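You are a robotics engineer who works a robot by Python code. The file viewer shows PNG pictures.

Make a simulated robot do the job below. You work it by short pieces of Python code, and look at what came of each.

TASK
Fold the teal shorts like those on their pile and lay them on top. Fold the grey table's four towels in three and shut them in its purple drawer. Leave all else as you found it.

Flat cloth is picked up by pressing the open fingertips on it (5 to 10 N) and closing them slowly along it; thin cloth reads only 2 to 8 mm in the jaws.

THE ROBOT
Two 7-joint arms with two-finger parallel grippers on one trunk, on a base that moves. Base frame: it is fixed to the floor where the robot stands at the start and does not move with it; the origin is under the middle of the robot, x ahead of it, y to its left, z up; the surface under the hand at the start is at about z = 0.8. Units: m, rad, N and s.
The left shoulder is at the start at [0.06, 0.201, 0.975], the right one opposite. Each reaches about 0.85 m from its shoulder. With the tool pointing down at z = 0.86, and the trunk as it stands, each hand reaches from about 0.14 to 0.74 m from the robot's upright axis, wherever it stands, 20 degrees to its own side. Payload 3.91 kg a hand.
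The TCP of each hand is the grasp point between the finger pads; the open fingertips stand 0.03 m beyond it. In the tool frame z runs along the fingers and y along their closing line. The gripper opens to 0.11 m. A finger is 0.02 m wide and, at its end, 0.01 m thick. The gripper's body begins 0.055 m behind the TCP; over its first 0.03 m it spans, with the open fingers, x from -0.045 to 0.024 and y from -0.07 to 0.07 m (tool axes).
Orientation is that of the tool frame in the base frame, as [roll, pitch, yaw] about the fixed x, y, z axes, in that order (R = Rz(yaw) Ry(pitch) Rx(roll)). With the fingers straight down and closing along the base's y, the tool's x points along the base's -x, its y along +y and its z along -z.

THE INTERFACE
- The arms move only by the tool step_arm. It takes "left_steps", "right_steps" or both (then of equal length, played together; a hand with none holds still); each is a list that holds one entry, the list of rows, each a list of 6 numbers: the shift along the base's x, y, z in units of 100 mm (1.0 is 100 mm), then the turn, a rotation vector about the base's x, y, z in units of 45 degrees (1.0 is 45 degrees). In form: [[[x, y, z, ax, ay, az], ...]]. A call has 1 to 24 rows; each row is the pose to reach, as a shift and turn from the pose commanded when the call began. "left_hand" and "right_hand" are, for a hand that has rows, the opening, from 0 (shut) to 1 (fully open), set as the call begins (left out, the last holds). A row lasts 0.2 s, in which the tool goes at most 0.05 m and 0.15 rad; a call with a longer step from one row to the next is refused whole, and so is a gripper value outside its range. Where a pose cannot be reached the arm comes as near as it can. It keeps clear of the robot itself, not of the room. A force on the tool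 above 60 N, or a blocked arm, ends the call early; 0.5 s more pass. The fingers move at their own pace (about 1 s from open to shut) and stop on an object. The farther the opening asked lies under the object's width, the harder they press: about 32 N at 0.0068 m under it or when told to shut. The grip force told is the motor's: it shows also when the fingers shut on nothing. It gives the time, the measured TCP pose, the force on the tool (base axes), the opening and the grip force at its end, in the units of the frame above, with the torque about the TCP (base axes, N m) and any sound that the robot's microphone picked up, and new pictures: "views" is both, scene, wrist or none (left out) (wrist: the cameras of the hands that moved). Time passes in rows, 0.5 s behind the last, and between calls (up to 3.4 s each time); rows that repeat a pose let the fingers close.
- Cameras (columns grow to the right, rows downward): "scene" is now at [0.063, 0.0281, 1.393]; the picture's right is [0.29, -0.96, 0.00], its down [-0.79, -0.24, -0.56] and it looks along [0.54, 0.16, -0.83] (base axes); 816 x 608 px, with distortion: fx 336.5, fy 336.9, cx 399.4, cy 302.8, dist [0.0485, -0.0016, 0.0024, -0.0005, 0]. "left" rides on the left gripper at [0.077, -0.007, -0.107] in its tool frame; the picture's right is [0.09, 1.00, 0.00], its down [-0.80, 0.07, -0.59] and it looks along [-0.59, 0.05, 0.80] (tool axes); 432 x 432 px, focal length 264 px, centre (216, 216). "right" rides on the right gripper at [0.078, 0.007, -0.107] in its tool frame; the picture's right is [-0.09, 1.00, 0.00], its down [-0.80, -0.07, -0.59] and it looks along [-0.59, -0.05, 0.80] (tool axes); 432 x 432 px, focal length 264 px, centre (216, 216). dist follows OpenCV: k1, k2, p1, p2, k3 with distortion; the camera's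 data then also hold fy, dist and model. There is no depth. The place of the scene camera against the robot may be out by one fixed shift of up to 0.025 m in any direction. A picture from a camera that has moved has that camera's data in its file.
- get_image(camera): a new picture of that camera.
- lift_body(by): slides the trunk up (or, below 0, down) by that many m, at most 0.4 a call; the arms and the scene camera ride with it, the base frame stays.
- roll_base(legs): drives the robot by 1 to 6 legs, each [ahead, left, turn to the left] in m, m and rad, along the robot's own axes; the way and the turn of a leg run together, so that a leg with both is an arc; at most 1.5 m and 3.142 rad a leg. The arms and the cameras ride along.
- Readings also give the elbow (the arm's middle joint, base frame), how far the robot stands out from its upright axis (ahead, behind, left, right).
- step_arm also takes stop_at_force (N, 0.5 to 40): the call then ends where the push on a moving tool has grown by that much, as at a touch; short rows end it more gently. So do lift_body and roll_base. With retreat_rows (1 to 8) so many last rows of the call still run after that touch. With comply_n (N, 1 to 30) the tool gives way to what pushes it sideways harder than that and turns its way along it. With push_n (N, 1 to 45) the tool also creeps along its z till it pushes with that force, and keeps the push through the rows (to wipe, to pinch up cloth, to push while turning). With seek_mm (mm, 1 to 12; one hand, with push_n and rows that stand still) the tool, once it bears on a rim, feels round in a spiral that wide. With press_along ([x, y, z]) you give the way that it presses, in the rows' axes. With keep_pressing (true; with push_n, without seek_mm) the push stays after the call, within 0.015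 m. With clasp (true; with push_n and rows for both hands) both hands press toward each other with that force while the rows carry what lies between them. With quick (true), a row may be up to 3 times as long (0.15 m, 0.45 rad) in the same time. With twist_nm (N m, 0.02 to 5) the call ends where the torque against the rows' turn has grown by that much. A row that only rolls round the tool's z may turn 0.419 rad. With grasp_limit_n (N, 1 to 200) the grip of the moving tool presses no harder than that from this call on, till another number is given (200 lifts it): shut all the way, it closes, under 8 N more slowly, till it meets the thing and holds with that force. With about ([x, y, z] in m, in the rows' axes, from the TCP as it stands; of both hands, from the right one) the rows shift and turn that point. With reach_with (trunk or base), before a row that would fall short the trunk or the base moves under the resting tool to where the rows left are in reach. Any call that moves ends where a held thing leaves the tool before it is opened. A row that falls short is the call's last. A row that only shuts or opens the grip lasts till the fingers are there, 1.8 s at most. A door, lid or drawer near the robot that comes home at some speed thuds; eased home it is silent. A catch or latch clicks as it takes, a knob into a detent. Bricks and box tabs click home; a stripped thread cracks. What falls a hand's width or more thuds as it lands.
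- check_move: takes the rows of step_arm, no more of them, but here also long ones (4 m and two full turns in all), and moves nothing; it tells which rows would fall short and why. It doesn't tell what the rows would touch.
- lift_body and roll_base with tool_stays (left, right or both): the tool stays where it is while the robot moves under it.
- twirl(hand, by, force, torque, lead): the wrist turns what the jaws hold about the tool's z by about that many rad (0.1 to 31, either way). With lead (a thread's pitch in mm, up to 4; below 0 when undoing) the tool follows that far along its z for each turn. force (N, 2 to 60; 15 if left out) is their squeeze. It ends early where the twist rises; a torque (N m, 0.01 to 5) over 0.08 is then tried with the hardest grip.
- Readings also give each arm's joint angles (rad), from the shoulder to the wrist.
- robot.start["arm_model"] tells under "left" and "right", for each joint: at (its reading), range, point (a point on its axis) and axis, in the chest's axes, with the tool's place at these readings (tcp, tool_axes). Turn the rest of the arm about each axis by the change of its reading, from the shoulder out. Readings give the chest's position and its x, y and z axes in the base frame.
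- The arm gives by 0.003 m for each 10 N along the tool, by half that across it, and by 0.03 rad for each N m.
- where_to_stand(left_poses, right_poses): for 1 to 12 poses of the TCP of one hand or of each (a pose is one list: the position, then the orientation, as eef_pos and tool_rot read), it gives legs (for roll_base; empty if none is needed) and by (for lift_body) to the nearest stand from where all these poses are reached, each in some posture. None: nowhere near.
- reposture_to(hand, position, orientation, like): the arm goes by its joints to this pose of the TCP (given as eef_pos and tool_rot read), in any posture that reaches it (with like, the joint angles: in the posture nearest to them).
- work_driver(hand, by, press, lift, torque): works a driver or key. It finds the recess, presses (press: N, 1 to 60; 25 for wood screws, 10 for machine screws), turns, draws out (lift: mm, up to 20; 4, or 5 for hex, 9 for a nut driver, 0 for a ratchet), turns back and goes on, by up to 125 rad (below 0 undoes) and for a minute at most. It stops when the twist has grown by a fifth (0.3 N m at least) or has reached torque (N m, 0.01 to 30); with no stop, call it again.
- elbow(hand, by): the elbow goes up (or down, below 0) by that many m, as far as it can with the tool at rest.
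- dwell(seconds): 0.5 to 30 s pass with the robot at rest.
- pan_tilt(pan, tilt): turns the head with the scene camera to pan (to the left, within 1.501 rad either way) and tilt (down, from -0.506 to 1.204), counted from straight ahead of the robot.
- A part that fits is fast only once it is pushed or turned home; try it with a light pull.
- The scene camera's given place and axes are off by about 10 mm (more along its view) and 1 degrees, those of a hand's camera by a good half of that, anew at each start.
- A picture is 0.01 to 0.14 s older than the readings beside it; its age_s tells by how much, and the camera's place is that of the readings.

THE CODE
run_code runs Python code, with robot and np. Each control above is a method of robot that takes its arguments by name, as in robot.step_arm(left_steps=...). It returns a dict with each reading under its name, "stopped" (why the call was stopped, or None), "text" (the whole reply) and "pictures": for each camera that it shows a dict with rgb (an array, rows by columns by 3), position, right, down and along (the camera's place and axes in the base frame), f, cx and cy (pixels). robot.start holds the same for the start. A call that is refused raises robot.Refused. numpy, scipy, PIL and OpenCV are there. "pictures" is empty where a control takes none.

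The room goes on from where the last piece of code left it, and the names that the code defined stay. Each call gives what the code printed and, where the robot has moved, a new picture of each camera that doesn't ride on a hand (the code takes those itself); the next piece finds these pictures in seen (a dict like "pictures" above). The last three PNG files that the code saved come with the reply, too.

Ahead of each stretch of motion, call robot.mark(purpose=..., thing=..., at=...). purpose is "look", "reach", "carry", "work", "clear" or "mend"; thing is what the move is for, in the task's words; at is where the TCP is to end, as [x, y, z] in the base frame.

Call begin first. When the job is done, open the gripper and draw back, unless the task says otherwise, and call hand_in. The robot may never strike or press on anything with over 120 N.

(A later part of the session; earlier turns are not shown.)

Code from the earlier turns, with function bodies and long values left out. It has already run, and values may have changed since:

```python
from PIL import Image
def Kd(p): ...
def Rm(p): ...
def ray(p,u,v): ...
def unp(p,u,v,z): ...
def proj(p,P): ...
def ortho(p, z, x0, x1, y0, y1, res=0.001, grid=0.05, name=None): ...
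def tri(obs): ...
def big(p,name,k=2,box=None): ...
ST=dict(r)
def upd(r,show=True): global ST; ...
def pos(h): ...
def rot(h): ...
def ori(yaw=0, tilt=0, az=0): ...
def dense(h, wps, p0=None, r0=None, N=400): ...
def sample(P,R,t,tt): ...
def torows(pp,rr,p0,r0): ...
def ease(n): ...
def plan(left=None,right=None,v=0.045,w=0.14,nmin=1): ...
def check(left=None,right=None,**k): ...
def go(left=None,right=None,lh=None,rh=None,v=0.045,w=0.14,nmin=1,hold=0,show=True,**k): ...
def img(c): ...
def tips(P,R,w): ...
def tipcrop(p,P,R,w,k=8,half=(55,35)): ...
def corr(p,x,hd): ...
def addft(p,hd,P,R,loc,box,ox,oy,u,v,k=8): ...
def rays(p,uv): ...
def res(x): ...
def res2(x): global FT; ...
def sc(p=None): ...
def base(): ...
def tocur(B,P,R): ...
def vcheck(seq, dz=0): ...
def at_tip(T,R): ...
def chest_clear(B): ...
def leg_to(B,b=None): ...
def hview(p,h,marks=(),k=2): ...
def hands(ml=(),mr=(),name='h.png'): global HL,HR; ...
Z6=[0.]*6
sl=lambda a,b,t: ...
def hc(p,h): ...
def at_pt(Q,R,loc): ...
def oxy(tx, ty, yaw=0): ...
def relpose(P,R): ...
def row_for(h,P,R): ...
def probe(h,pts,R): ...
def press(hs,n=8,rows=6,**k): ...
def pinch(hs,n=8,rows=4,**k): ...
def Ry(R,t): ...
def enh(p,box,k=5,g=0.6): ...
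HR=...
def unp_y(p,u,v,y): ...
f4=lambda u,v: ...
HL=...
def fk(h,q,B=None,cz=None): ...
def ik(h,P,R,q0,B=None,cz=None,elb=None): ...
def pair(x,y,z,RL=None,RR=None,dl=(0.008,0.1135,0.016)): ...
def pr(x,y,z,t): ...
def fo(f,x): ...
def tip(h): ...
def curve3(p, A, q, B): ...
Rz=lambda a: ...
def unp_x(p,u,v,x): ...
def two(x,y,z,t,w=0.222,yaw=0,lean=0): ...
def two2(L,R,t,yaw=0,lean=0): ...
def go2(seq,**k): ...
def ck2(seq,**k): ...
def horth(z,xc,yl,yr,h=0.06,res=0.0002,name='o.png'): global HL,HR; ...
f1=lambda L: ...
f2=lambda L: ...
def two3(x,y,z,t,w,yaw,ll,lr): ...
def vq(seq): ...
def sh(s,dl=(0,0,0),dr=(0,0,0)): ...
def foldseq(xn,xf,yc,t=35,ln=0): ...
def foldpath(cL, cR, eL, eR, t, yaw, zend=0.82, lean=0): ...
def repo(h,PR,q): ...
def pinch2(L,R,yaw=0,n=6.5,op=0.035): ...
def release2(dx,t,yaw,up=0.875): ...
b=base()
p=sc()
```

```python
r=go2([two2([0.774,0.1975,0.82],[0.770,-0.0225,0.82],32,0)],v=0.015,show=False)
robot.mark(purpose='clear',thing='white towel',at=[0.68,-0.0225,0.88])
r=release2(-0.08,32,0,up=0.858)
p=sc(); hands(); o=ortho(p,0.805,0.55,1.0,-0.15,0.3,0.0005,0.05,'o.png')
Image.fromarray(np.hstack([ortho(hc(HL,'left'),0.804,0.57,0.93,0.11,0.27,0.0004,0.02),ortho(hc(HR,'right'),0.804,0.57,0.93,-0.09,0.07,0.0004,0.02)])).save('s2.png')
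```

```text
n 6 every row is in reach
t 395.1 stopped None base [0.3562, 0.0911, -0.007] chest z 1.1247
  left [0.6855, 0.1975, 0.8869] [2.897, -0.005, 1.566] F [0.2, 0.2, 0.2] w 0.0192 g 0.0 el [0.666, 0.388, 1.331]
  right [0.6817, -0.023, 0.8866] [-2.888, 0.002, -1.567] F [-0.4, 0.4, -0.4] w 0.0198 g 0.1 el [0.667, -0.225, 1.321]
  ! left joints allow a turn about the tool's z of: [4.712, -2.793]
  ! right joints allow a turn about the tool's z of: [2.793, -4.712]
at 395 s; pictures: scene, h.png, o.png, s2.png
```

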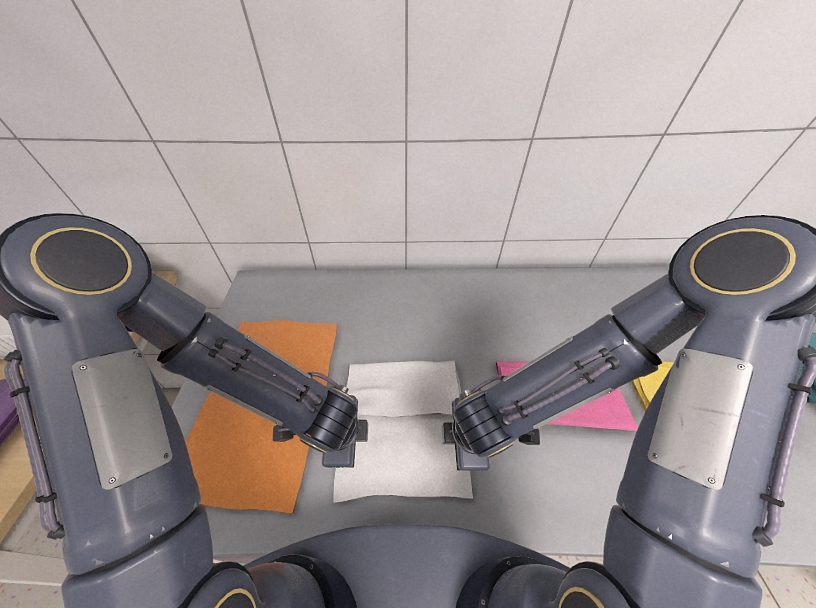

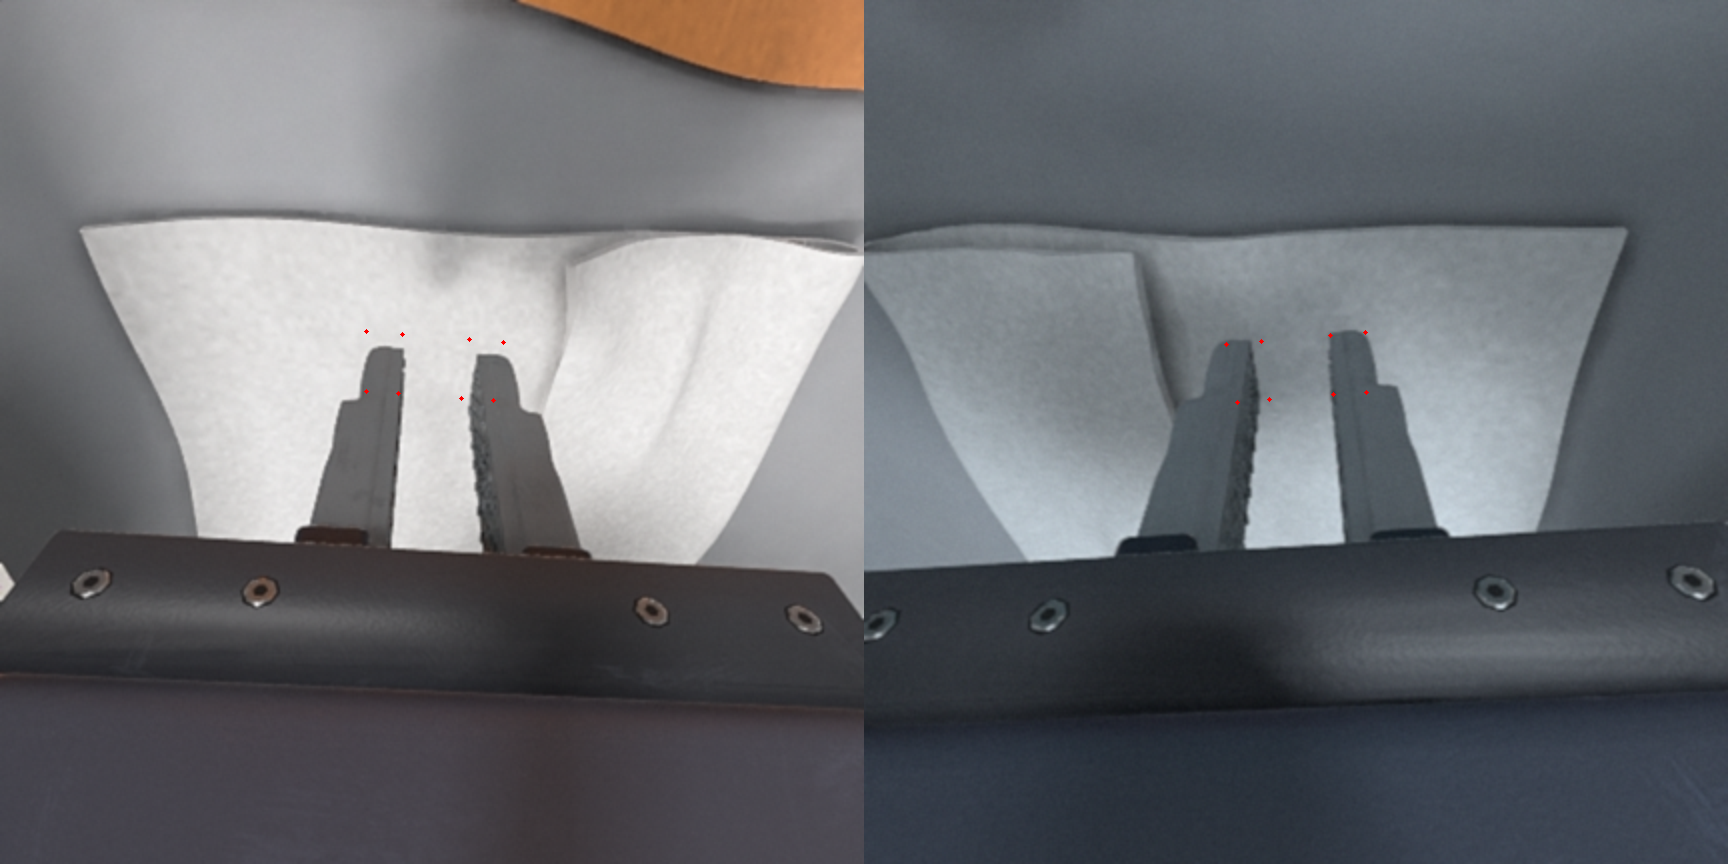

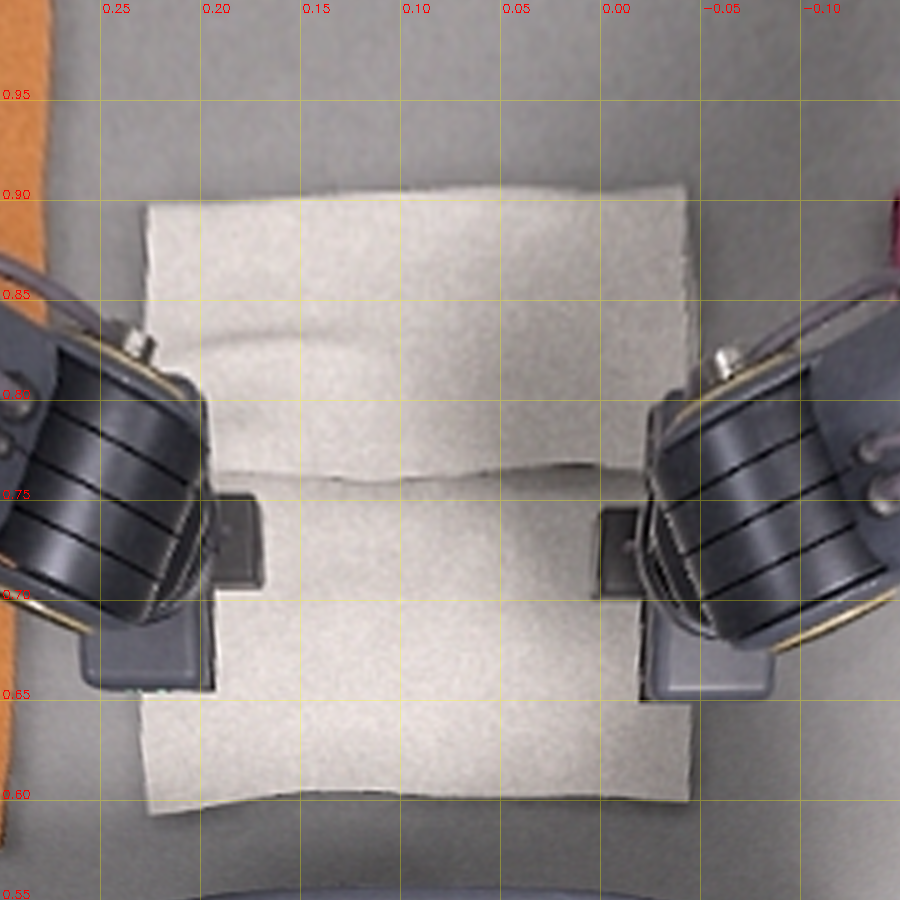

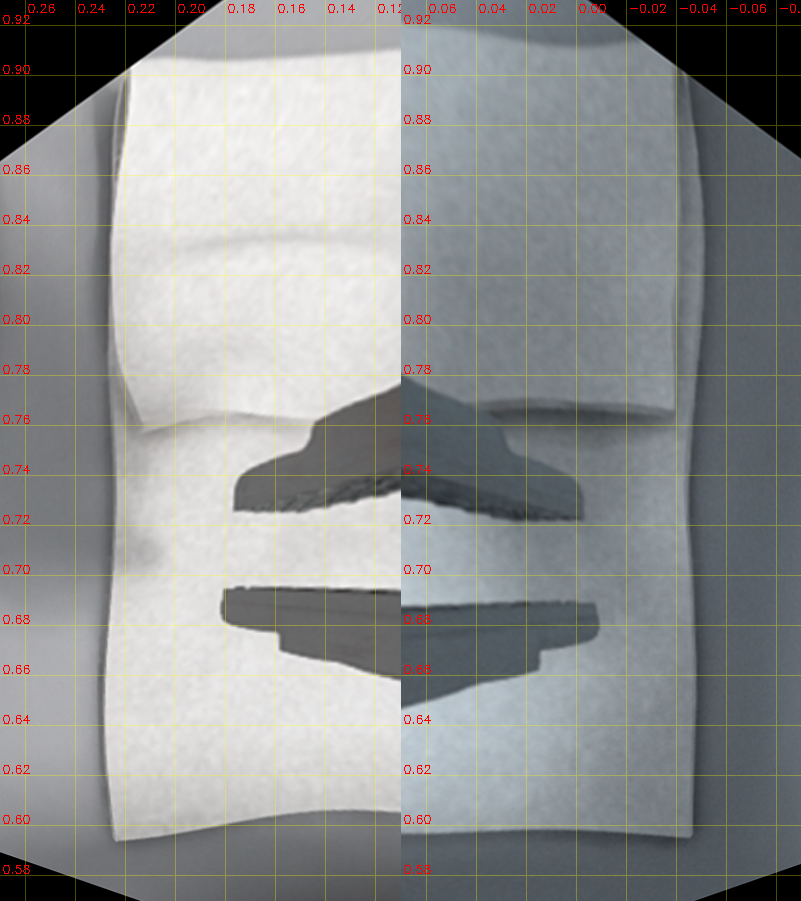

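```python
robot.mark(purpose='reach',thing='white towel',at=[0.6115,-0.023,0.833])
def pinch2(L,R,yaw=0,n=6.5,op=0.035,via=()):
    s=list(via)+[two2([L[0],L[1],0.807],[R[0],R[1],0.807],0,yaw)]
    if not ck2(s): return None
    k=dict(lh=op/0.11,rh=op/0.11) if abs(ST['left_gripper_width']-op)>0.003 else {}
    go2(s,v=0.035,show=False,**k); press(['left','right'],n,3); return pinch(['left','right'],n,2)
r=pinch2((0.6095,0.202),(0.6115,-0.023),0.5,via=[two2([0.625,0.201,0.84],[0.625,-0.023,0.84],2,0.5)])
hands(name='h0.png')
if r and min(ST['left_gripper_width'],ST['right_gripper_width'])>0.002:
    seq=foldpath(0.732,0.739,(0.848,0.2005),(0.858,-0.0215),-35,1.5,zend=0.826)
    robot.mark(purpose='work',thing='white towel',at=[float(x) for x in seq[-1][1][0]])
    if ck2(seq,v=0.03):
        r=go2(seq,v=0.03)
p=sc(); hands(); o=ortho(p,0.81,0.65,1.0,-0.15,0.3,0.0005,0.05,'o.png')
```

```text
n 3 every row is in reach
t 397.3 stopped None base [0.3562, 0.0911, -0.007] chest z 1.125
  left [0.609, 0.2024, 0.8335] [3.135, -0.002, 1.578] F [1.1, 1.0, 4.8] w 0.0355 g 0.2 el [0.706, 0.382, 1.273]
  right [0.6107, -0.0225, 0.8333] [-3.138, -0.004, -1.569] F [0.0, -0.4, 6.0] w 0.0349 g 0.0 el [0.707, -0.217, 1.262]
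  ! left joints allow a turn about the tool's z of: [3.84, -0.349]
  ! right joints allow a turn about the tool's z of: [0.524, -3.84]
t 402.9 stopped None base [0.3562, 0.0911, -0.007] chest z 1.1248
  left [0.6097, 0.2021, 0.8337] [3.136, 0.009, 1.579] F [1.0, -1.7, 6.7] w 0.0064 g 3.2 el [0.705, 0.385, 1.274]
  right [0.6109, -0.0218, 0.8358] [3.14, 0.0, -1.566] F [-0.2, 1.2, 4.0] w 0.0035 g 31.3 el [0.705, -0.217, 1.266]
  ! left joints allow a turn about the tool's z of: [3.84, -0.349]
  ! right joints allow a turn about the tool's z of: [0.524, -3.84]
n 14 every row is in reach
t 406.1 stopped None base [0.3561, 0.0911, -0.007] chest z 1.1251
  left [0.8647, 0.2017, 0.8489] [-2.534, -0.004, 1.597] F [0.1, -0.2, 1.8] w 0.0026 g 32.7 el [0.746, 0.358, 1.16]
  right [0.875, -0.0213, 0.8483] [2.533, 0.003, -1.545] F [-0.7, 0.5, 0.2] w 0.0032 g 31.9 el [0.748, -0.171, 1.145]
  ! left joints allow a turn about the tool's z of: [2.094, -4.712]
  ! right joints allow a turn about the tool's z of: [4.538, -1.92]
at 406 s; pictures: scene, h0.png, h.png, o.png
```

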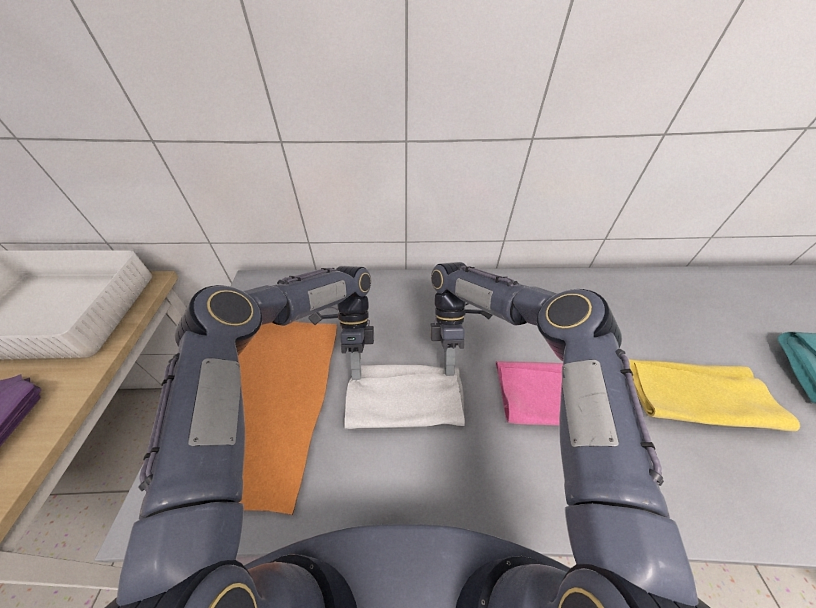

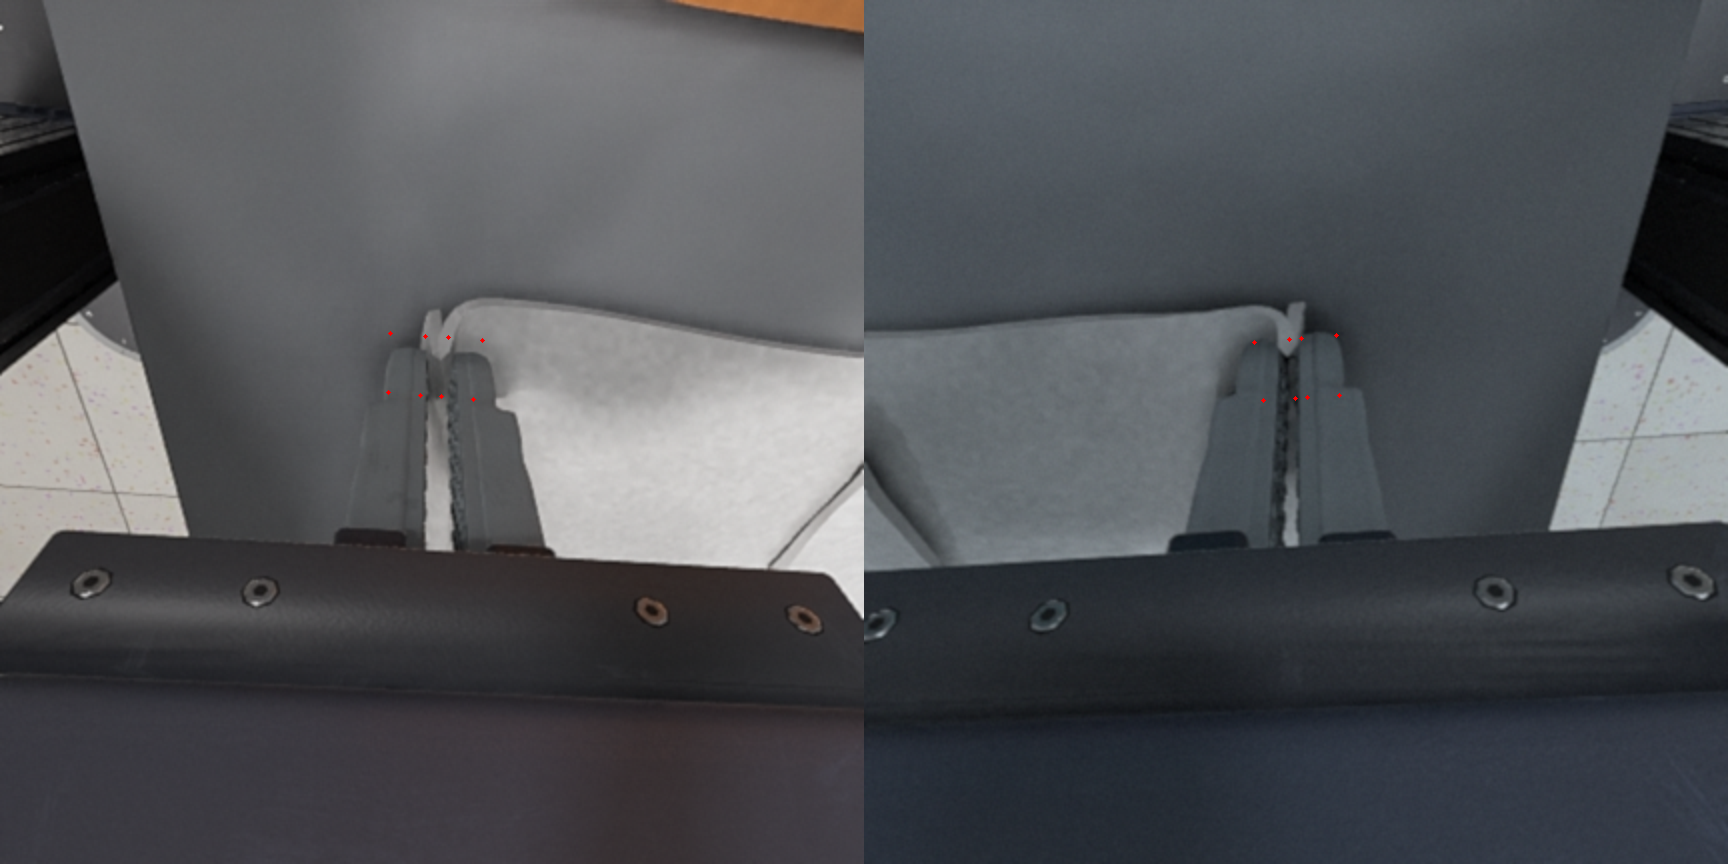

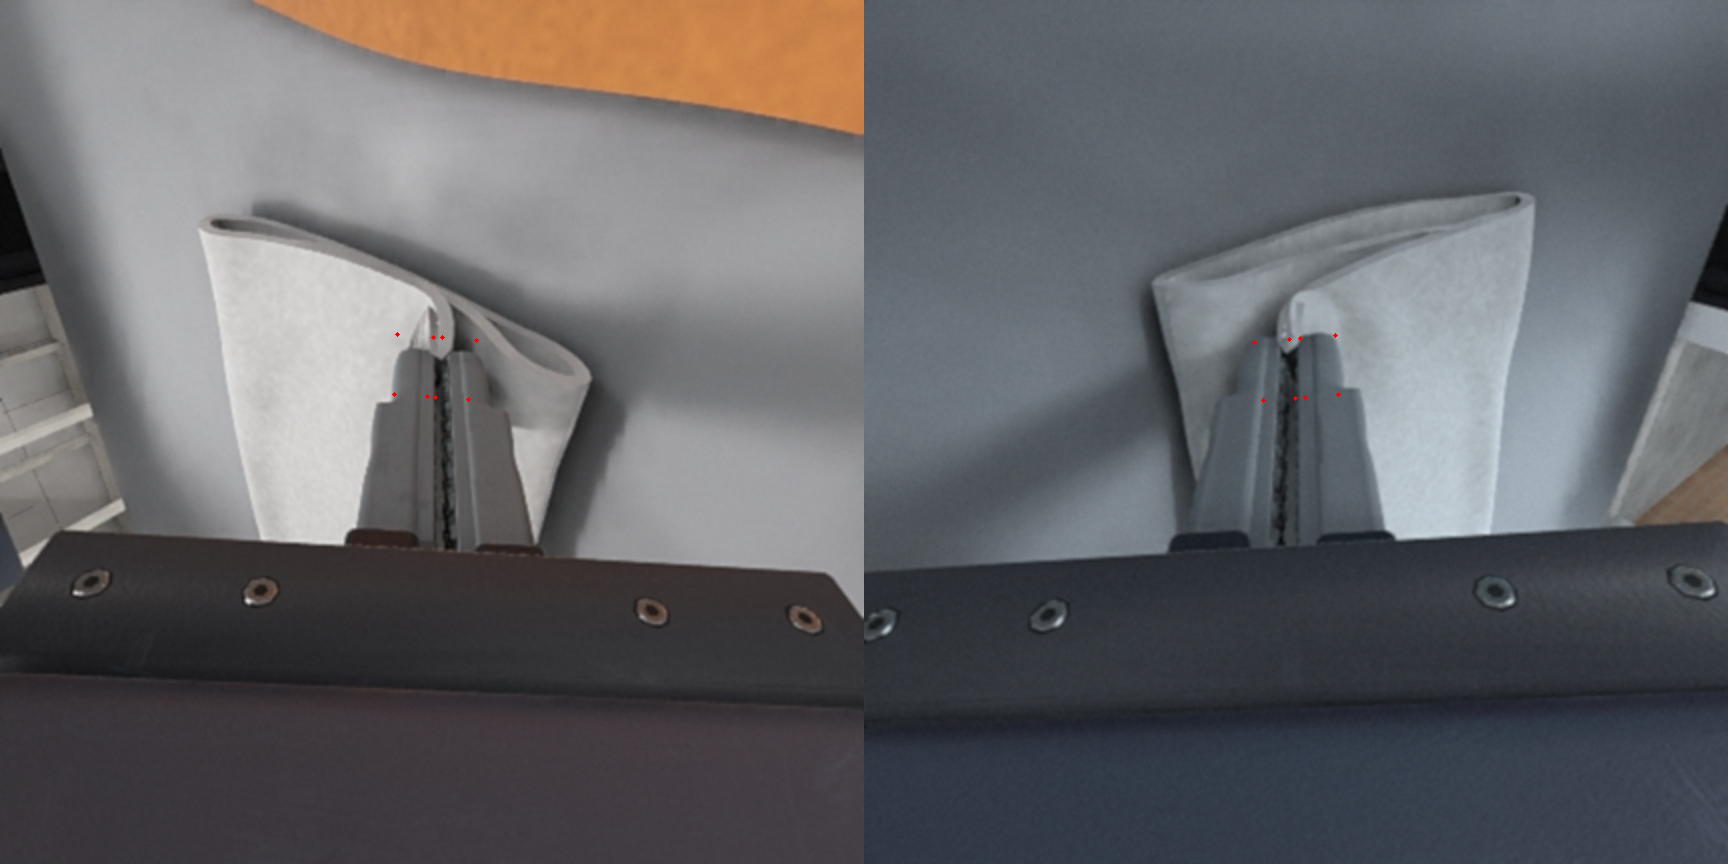

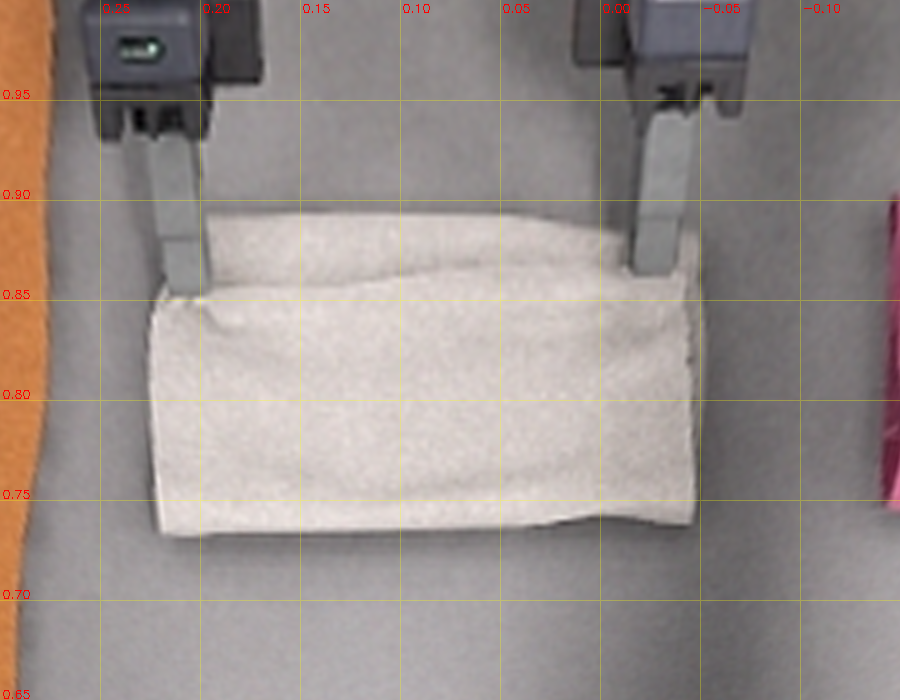

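```python
robot.mark(purpose='clear',thing='white towel',at=[0.95,-0.02,0.905])
r=release2(0.085,-35,1.5)
p=sc(); hands(); o=ortho(p,0.803,0.52,1.1,-0.1,0.65,0.0007,0.05,'o.png')
LN=[0,0]
def two2(L,R,t,yaw=0,lean=0): return at_tip(L,Rz(yaw)*Ry(oxy(0,-lean+LN[0],-90),t)),at_tip(R,Rz(yaw)*Ry(oxy(0,lean+LN[1],90),t))
def fs2(xn,xf,yc,t=32):
    f=lambda x,z,t:two2([x,yc+0.111,z],[x,yc-0.111,z],t)
    return [f(xf-0.0135,0.85,0),f(xf-0.0135,0.803,0),f(xn+0.316,0.92,15),f(xn+0.2,0.822,t),f(xn+0.15,0.835,t-8),f(xn+0.03,0.83,0),f(xn+0.03,0.803,0),f(xn+0.15,0.92,-15),f(xn+0.27,0.826,-33),f(xn+0.32,0.84,-28)]
for xr,ln in((0.36,[0,20]),(0.36,[0,14]),(0.37,[0,14]),(0.38,[0,8])):
    LN[:]=ln; print(xr,ln,vq([((xr,0.262,0),)+s for s in fs2(0.578,1.04,0.42)])[:300])
LN[:]=0,0
```

```text
n 6 every row is in reach
t 408.5 stopped None base [0.3561, 0.0911, -0.007] chest z 1.1246
  left [0.9408, 0.2014, 0.9039] [-2.868, 0.0, 1.597] F [0.8, 0.7, 0.9] w 0.0195 g 0.0 el [0.739, 0.354, 1.204]
  right [0.9516, -0.0208, 0.9037] [2.864, -0.004, -1.545] F [-0.6, 0.0, -0.1] w 0.0202 g 0.1 el [0.743, -0.164, 1.191]
  ! left joints allow a turn about the tool's z of: [2.094, -4.538]
  ! right joints allow a turn about the tool's z of: [4.363, -1.92]
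0.36 [0, 20] every row is in reach
0.36 [0, 14] every row is in reach
0.37 [0, 14] right hand would fall short: row 6, 7 (row 6: the arm would meet the robot's body; short by 0.009 m and 0.035 rad; another posture of the arm reaches the last pose; with reach_with the robot looks for a place from which the rows are in reach)
0.38 [0, 8] right hand would fall short: row 6, 7 (row 6: the arm would meet the robot's body; short by 0.026 m and 0.105 rad; another posture of the arm reaches the last pose; with reach_with the robot looks for a place from which the rows are in reach)
at 408 s; pictures: scene, h.png, o.png
```

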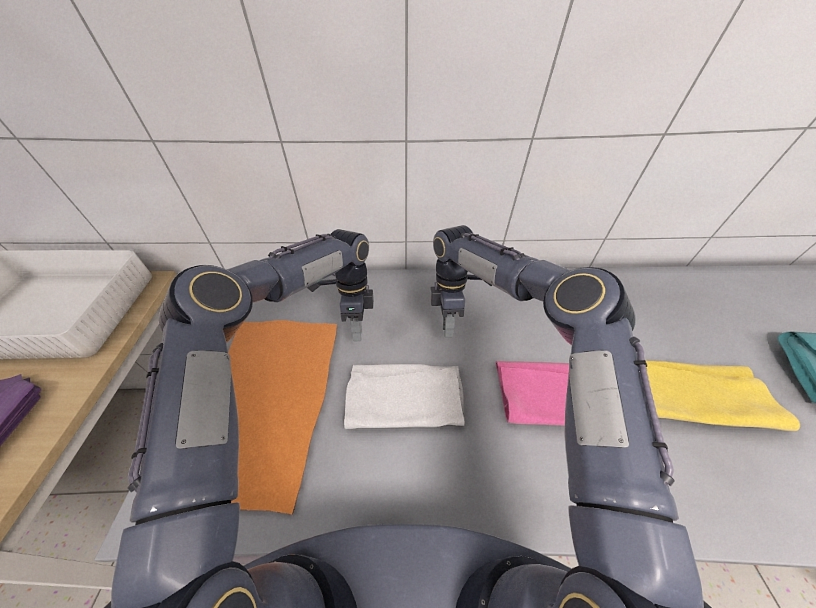

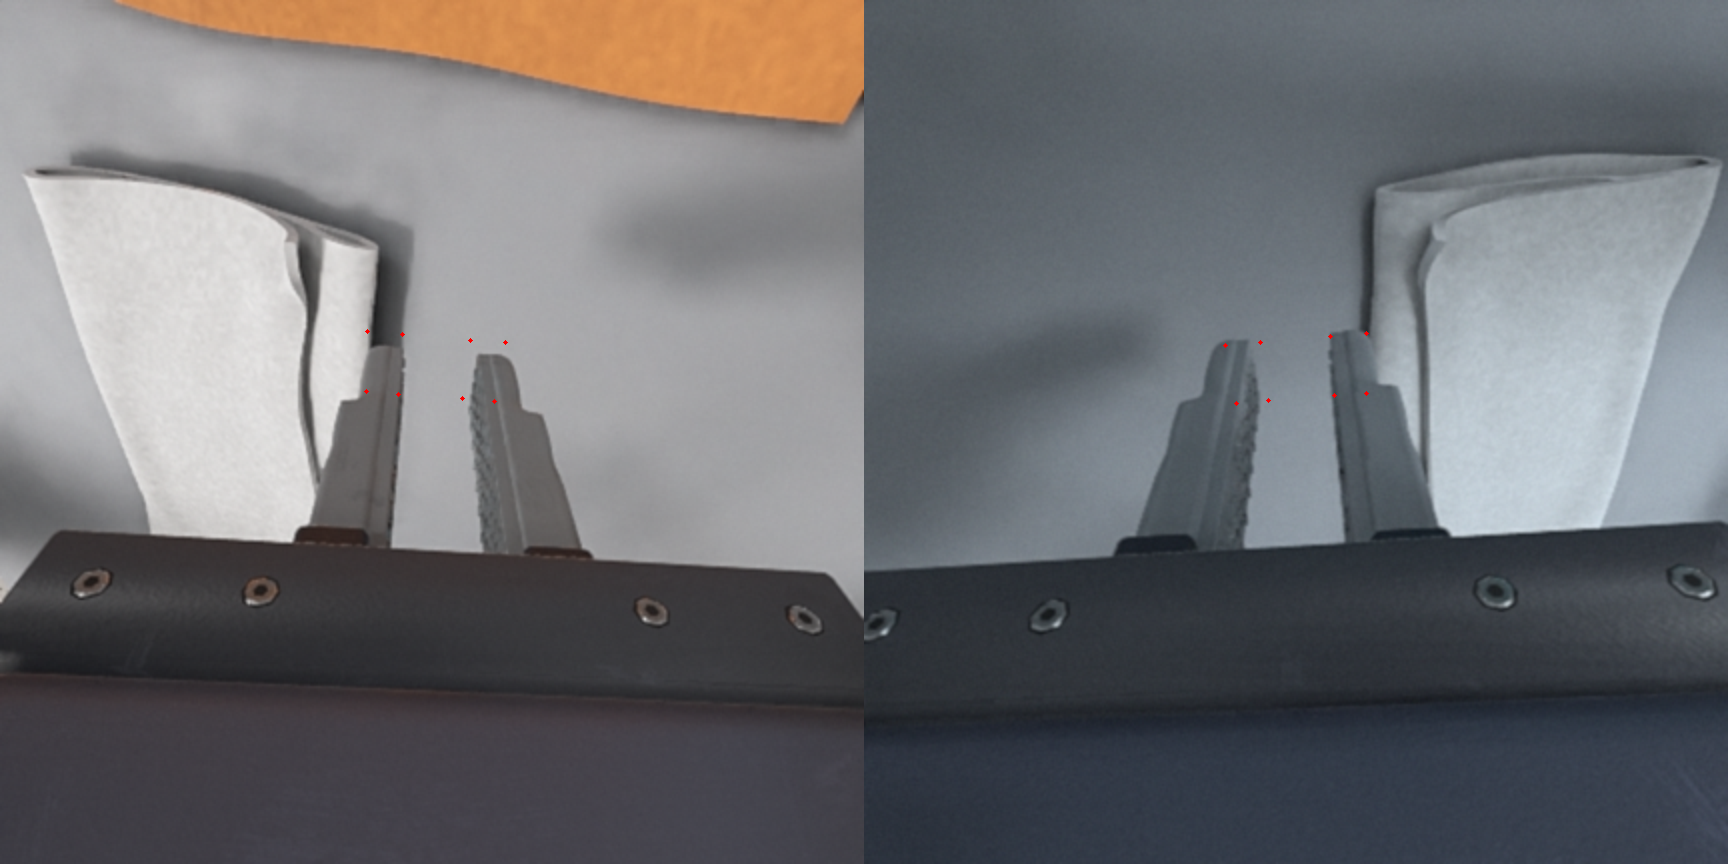

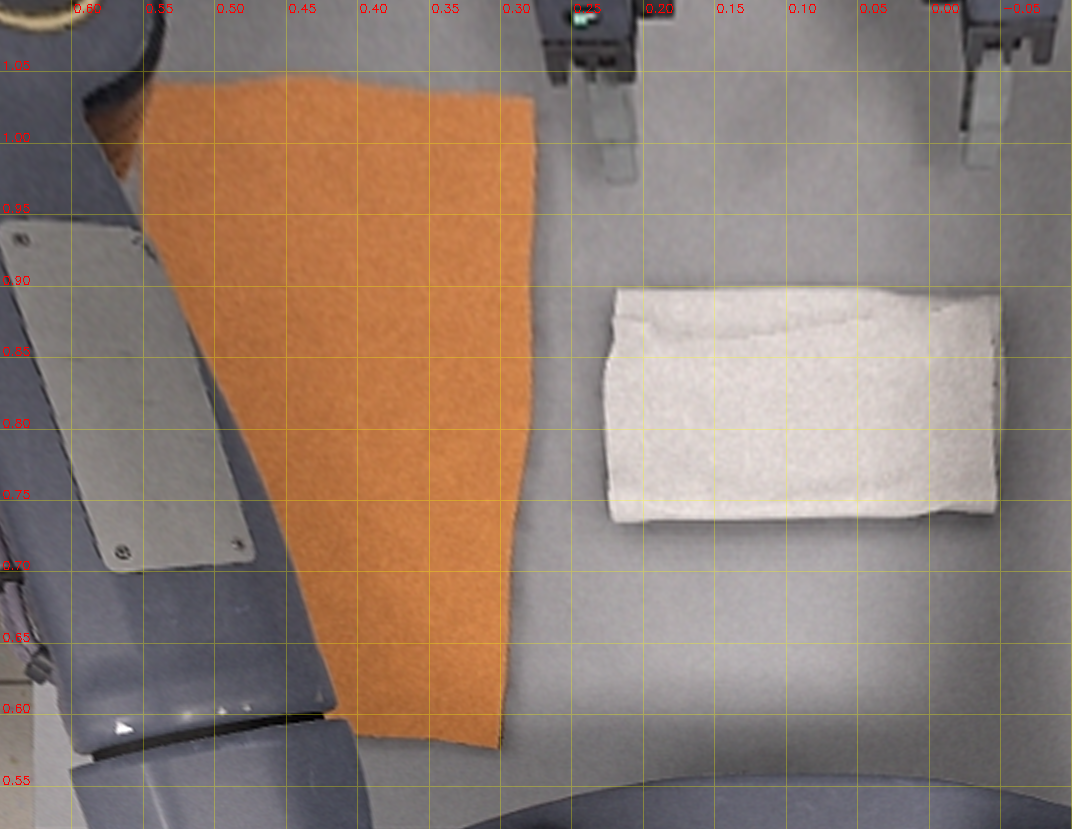

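```python
LN[:]=0,18
print(vq([((0.355,0.245,0),)+s for s in fs2(0.578,1.04,0.42)])[:300])
robot.mark(purpose='reach',thing='orange towel',at=[1.02,0.29,0.832])
r=upd(robot.roll_base(legs=[leg_to((0.355,0.245,0))]))
s=[two2([1.02,0.522,0.85],[1.012,0.30,0.85],0,-2)]
if ck2(s): r=go2(s,lh=0.035/0.11,rh=0.035/0.11)
p=sc(); horth(0.802,1.03,0.525,0.30,0.045,0.00011); ortho(p,0.803,0.52,1.1,0.15,0.7,0.0007,0.05,'s2.png');
```

```text
every row is in reach
t 410.2 stopped None base [0.3533, 0.2453, 0.006] chest z 1.1245
  left [0.9381, 0.3614, 0.9036] [-2.866, 0.0, 1.607] F [0.8, 0.6, 0.9] w 0.0195 g 0.0 el [0.735, 0.512, 1.204]
  right [0.9506, 0.1393, 0.9038] [2.864, -0.005, -1.536] F [-0.6, 0.1, 0.1] w 0.0202 g 0.0 el [0.744, -0.007, 1.192]
n 6 every row is in reach
t 412.6 stopped None base [0.3532, 0.2452, 0.006] chest z 1.1245
  left [1.0198, 0.5213, 0.8802] [-3.14, 0.002, 1.536] F [0.4, 0.3, 0.8] w 0.0346 g 0.1 el [0.722, 0.569, 1.18]
  right [1.0115, 0.2906, 0.8785] [3.142, 0.309, -1.604] F [-0.3, 0.1, -0.3] w 0.0352 g 0.0 el [0.752, 0.062, 1.15]
  ! left joints allow a turn about the tool's z of: [1.571, -4.712]
  ! right joints allow a turn about the tool's z of: [4.189, -1.92]
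at 413 s; pictures: scene, o.png, s2.png
```

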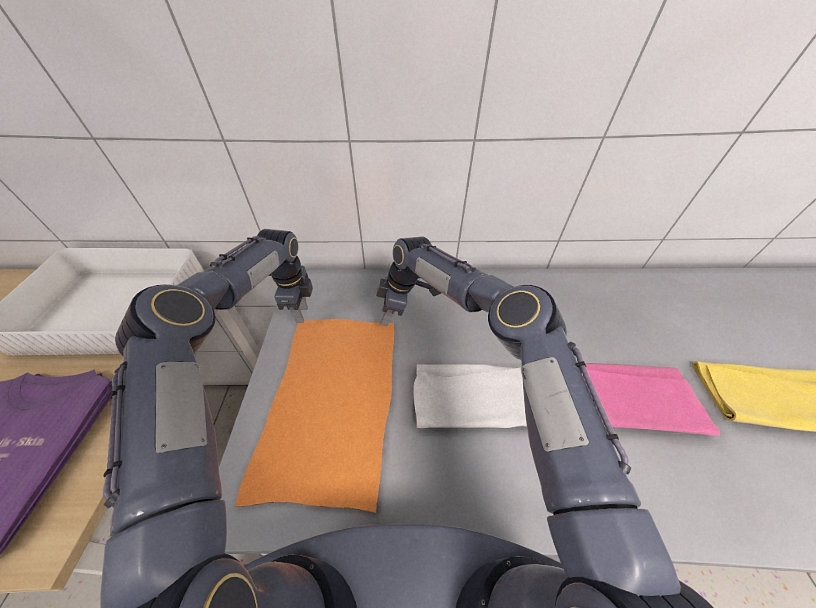

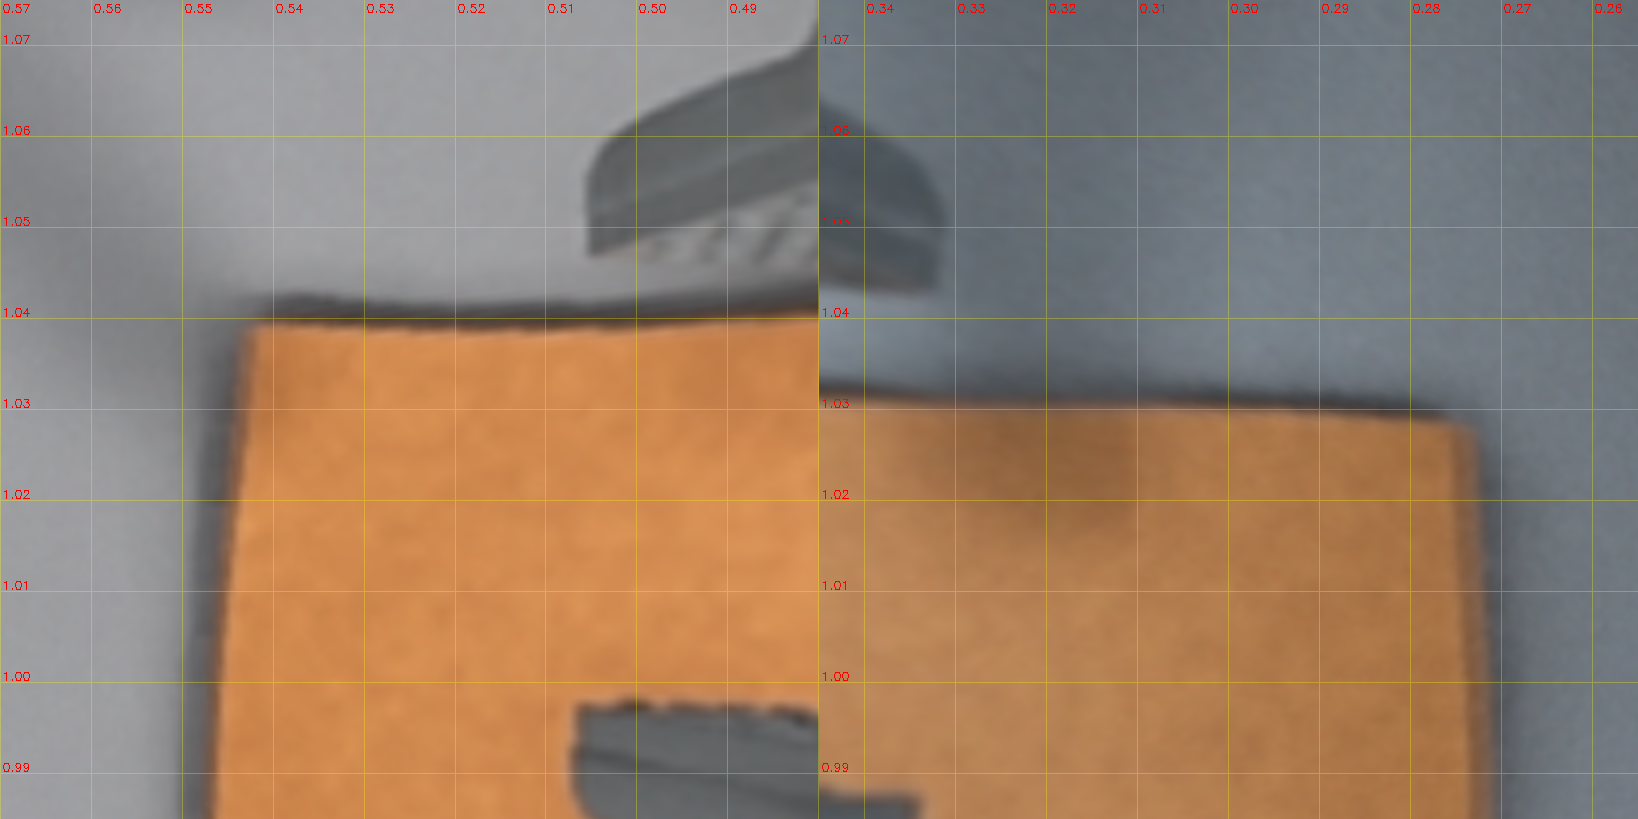

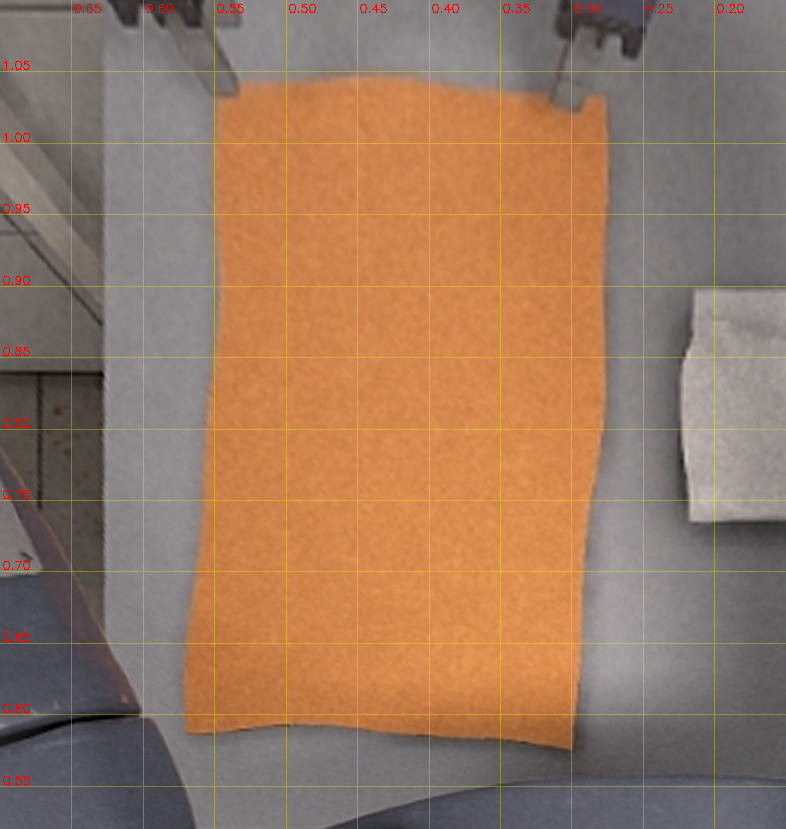

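```python
r=pinch2((1.0255,0.520),(1.0165,0.302),-2.3)
hands(name='h0.png')
if r and min(ST['left_gripper_width'],ST['right_gripper_width'])>0.002:
    seq=foldpath(0.903,0.893,(0.790,0.533),(0.780,0.317),32,-2.5)
    robot.mark(purpose='work',thing='orange towel',at=[float(x) for x in seq[-1][1][0]])
    if ck2(seq,v=0.03):
        r=go2(seq,v=0.03)
p=sc(); hands(); o=ortho(p,0.805,0.55,1.0,0.2,0.65,0.0005,0.05,'o.png')
```

```text
n 1 every row is in reach
t 414.4 stopped None base [0.3532, 0.2452, 0.006] chest z 1.1247
  left [1.0257, 0.5194, 0.8339] [3.136, -0.005, 1.527] F [-0.5, 0.6, 3.9] w 0.0349 g 0.5 el [0.731, 0.557, 1.147]
  right [1.0156, 0.2919, 0.8346] [3.14, 0.319, -1.613] F [0.9, 1.1, 6.1] w 0.0349 g 0.1 el [0.752, 0.075, 1.117]
  ! left joints allow a turn about the tool's z of: [1.571, -4.712]
  ! right joints allow a turn about the tool's z of: [4.189, -1.92]
t 415.6 stopped None base [0.3532, 0.2452, 0.006] chest z 1.1246
  left [1.0258, 0.5191, 0.8348] [3.138, -0.004, 1.525] F [-1.2, -0.8, 6.7] w 0.0042 g 31.5 el [0.731, 0.557, 1.146]
  right [1.0151, 0.2924, 0.8347] [3.135, 0.323, -1.614] F [-1.8, 0.5, 5.9] w 0.0042 g 31.8 el [0.752, 0.076, 1.116]
  ! left joints allow a turn about the tool's z of: [1.571, -4.712]
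  ! right joints allow a turn about the tool's z of: [4.189, -1.92]
n 14 every row is in reach
t 419.0 stopped None base [0.3532, 0.2452, 0.006] chest z 1.1244
  left [0.7733, 0.5344, 0.8423] [2.588, 0.007, 1.531] F [0.2, -1.3, -0.2] w 0.0038 g 32.4 el [0.565, 0.717, 1.254]
  right [0.7643, 0.3083, 0.8422] [-2.559, 0.263, -1.443] F [0.0, 1.4, 0.0] w 0.0035 g 32.2 el [0.7189, 0.085, 1.266]
  ! left joints allow a turn about the tool's z of: [3.491, -4.189]
  ! right joints allow a turn about the tool's z of: [2.967, -4.887]
at 419 s; pictures: scene, h0.png, h.png, o.png
```

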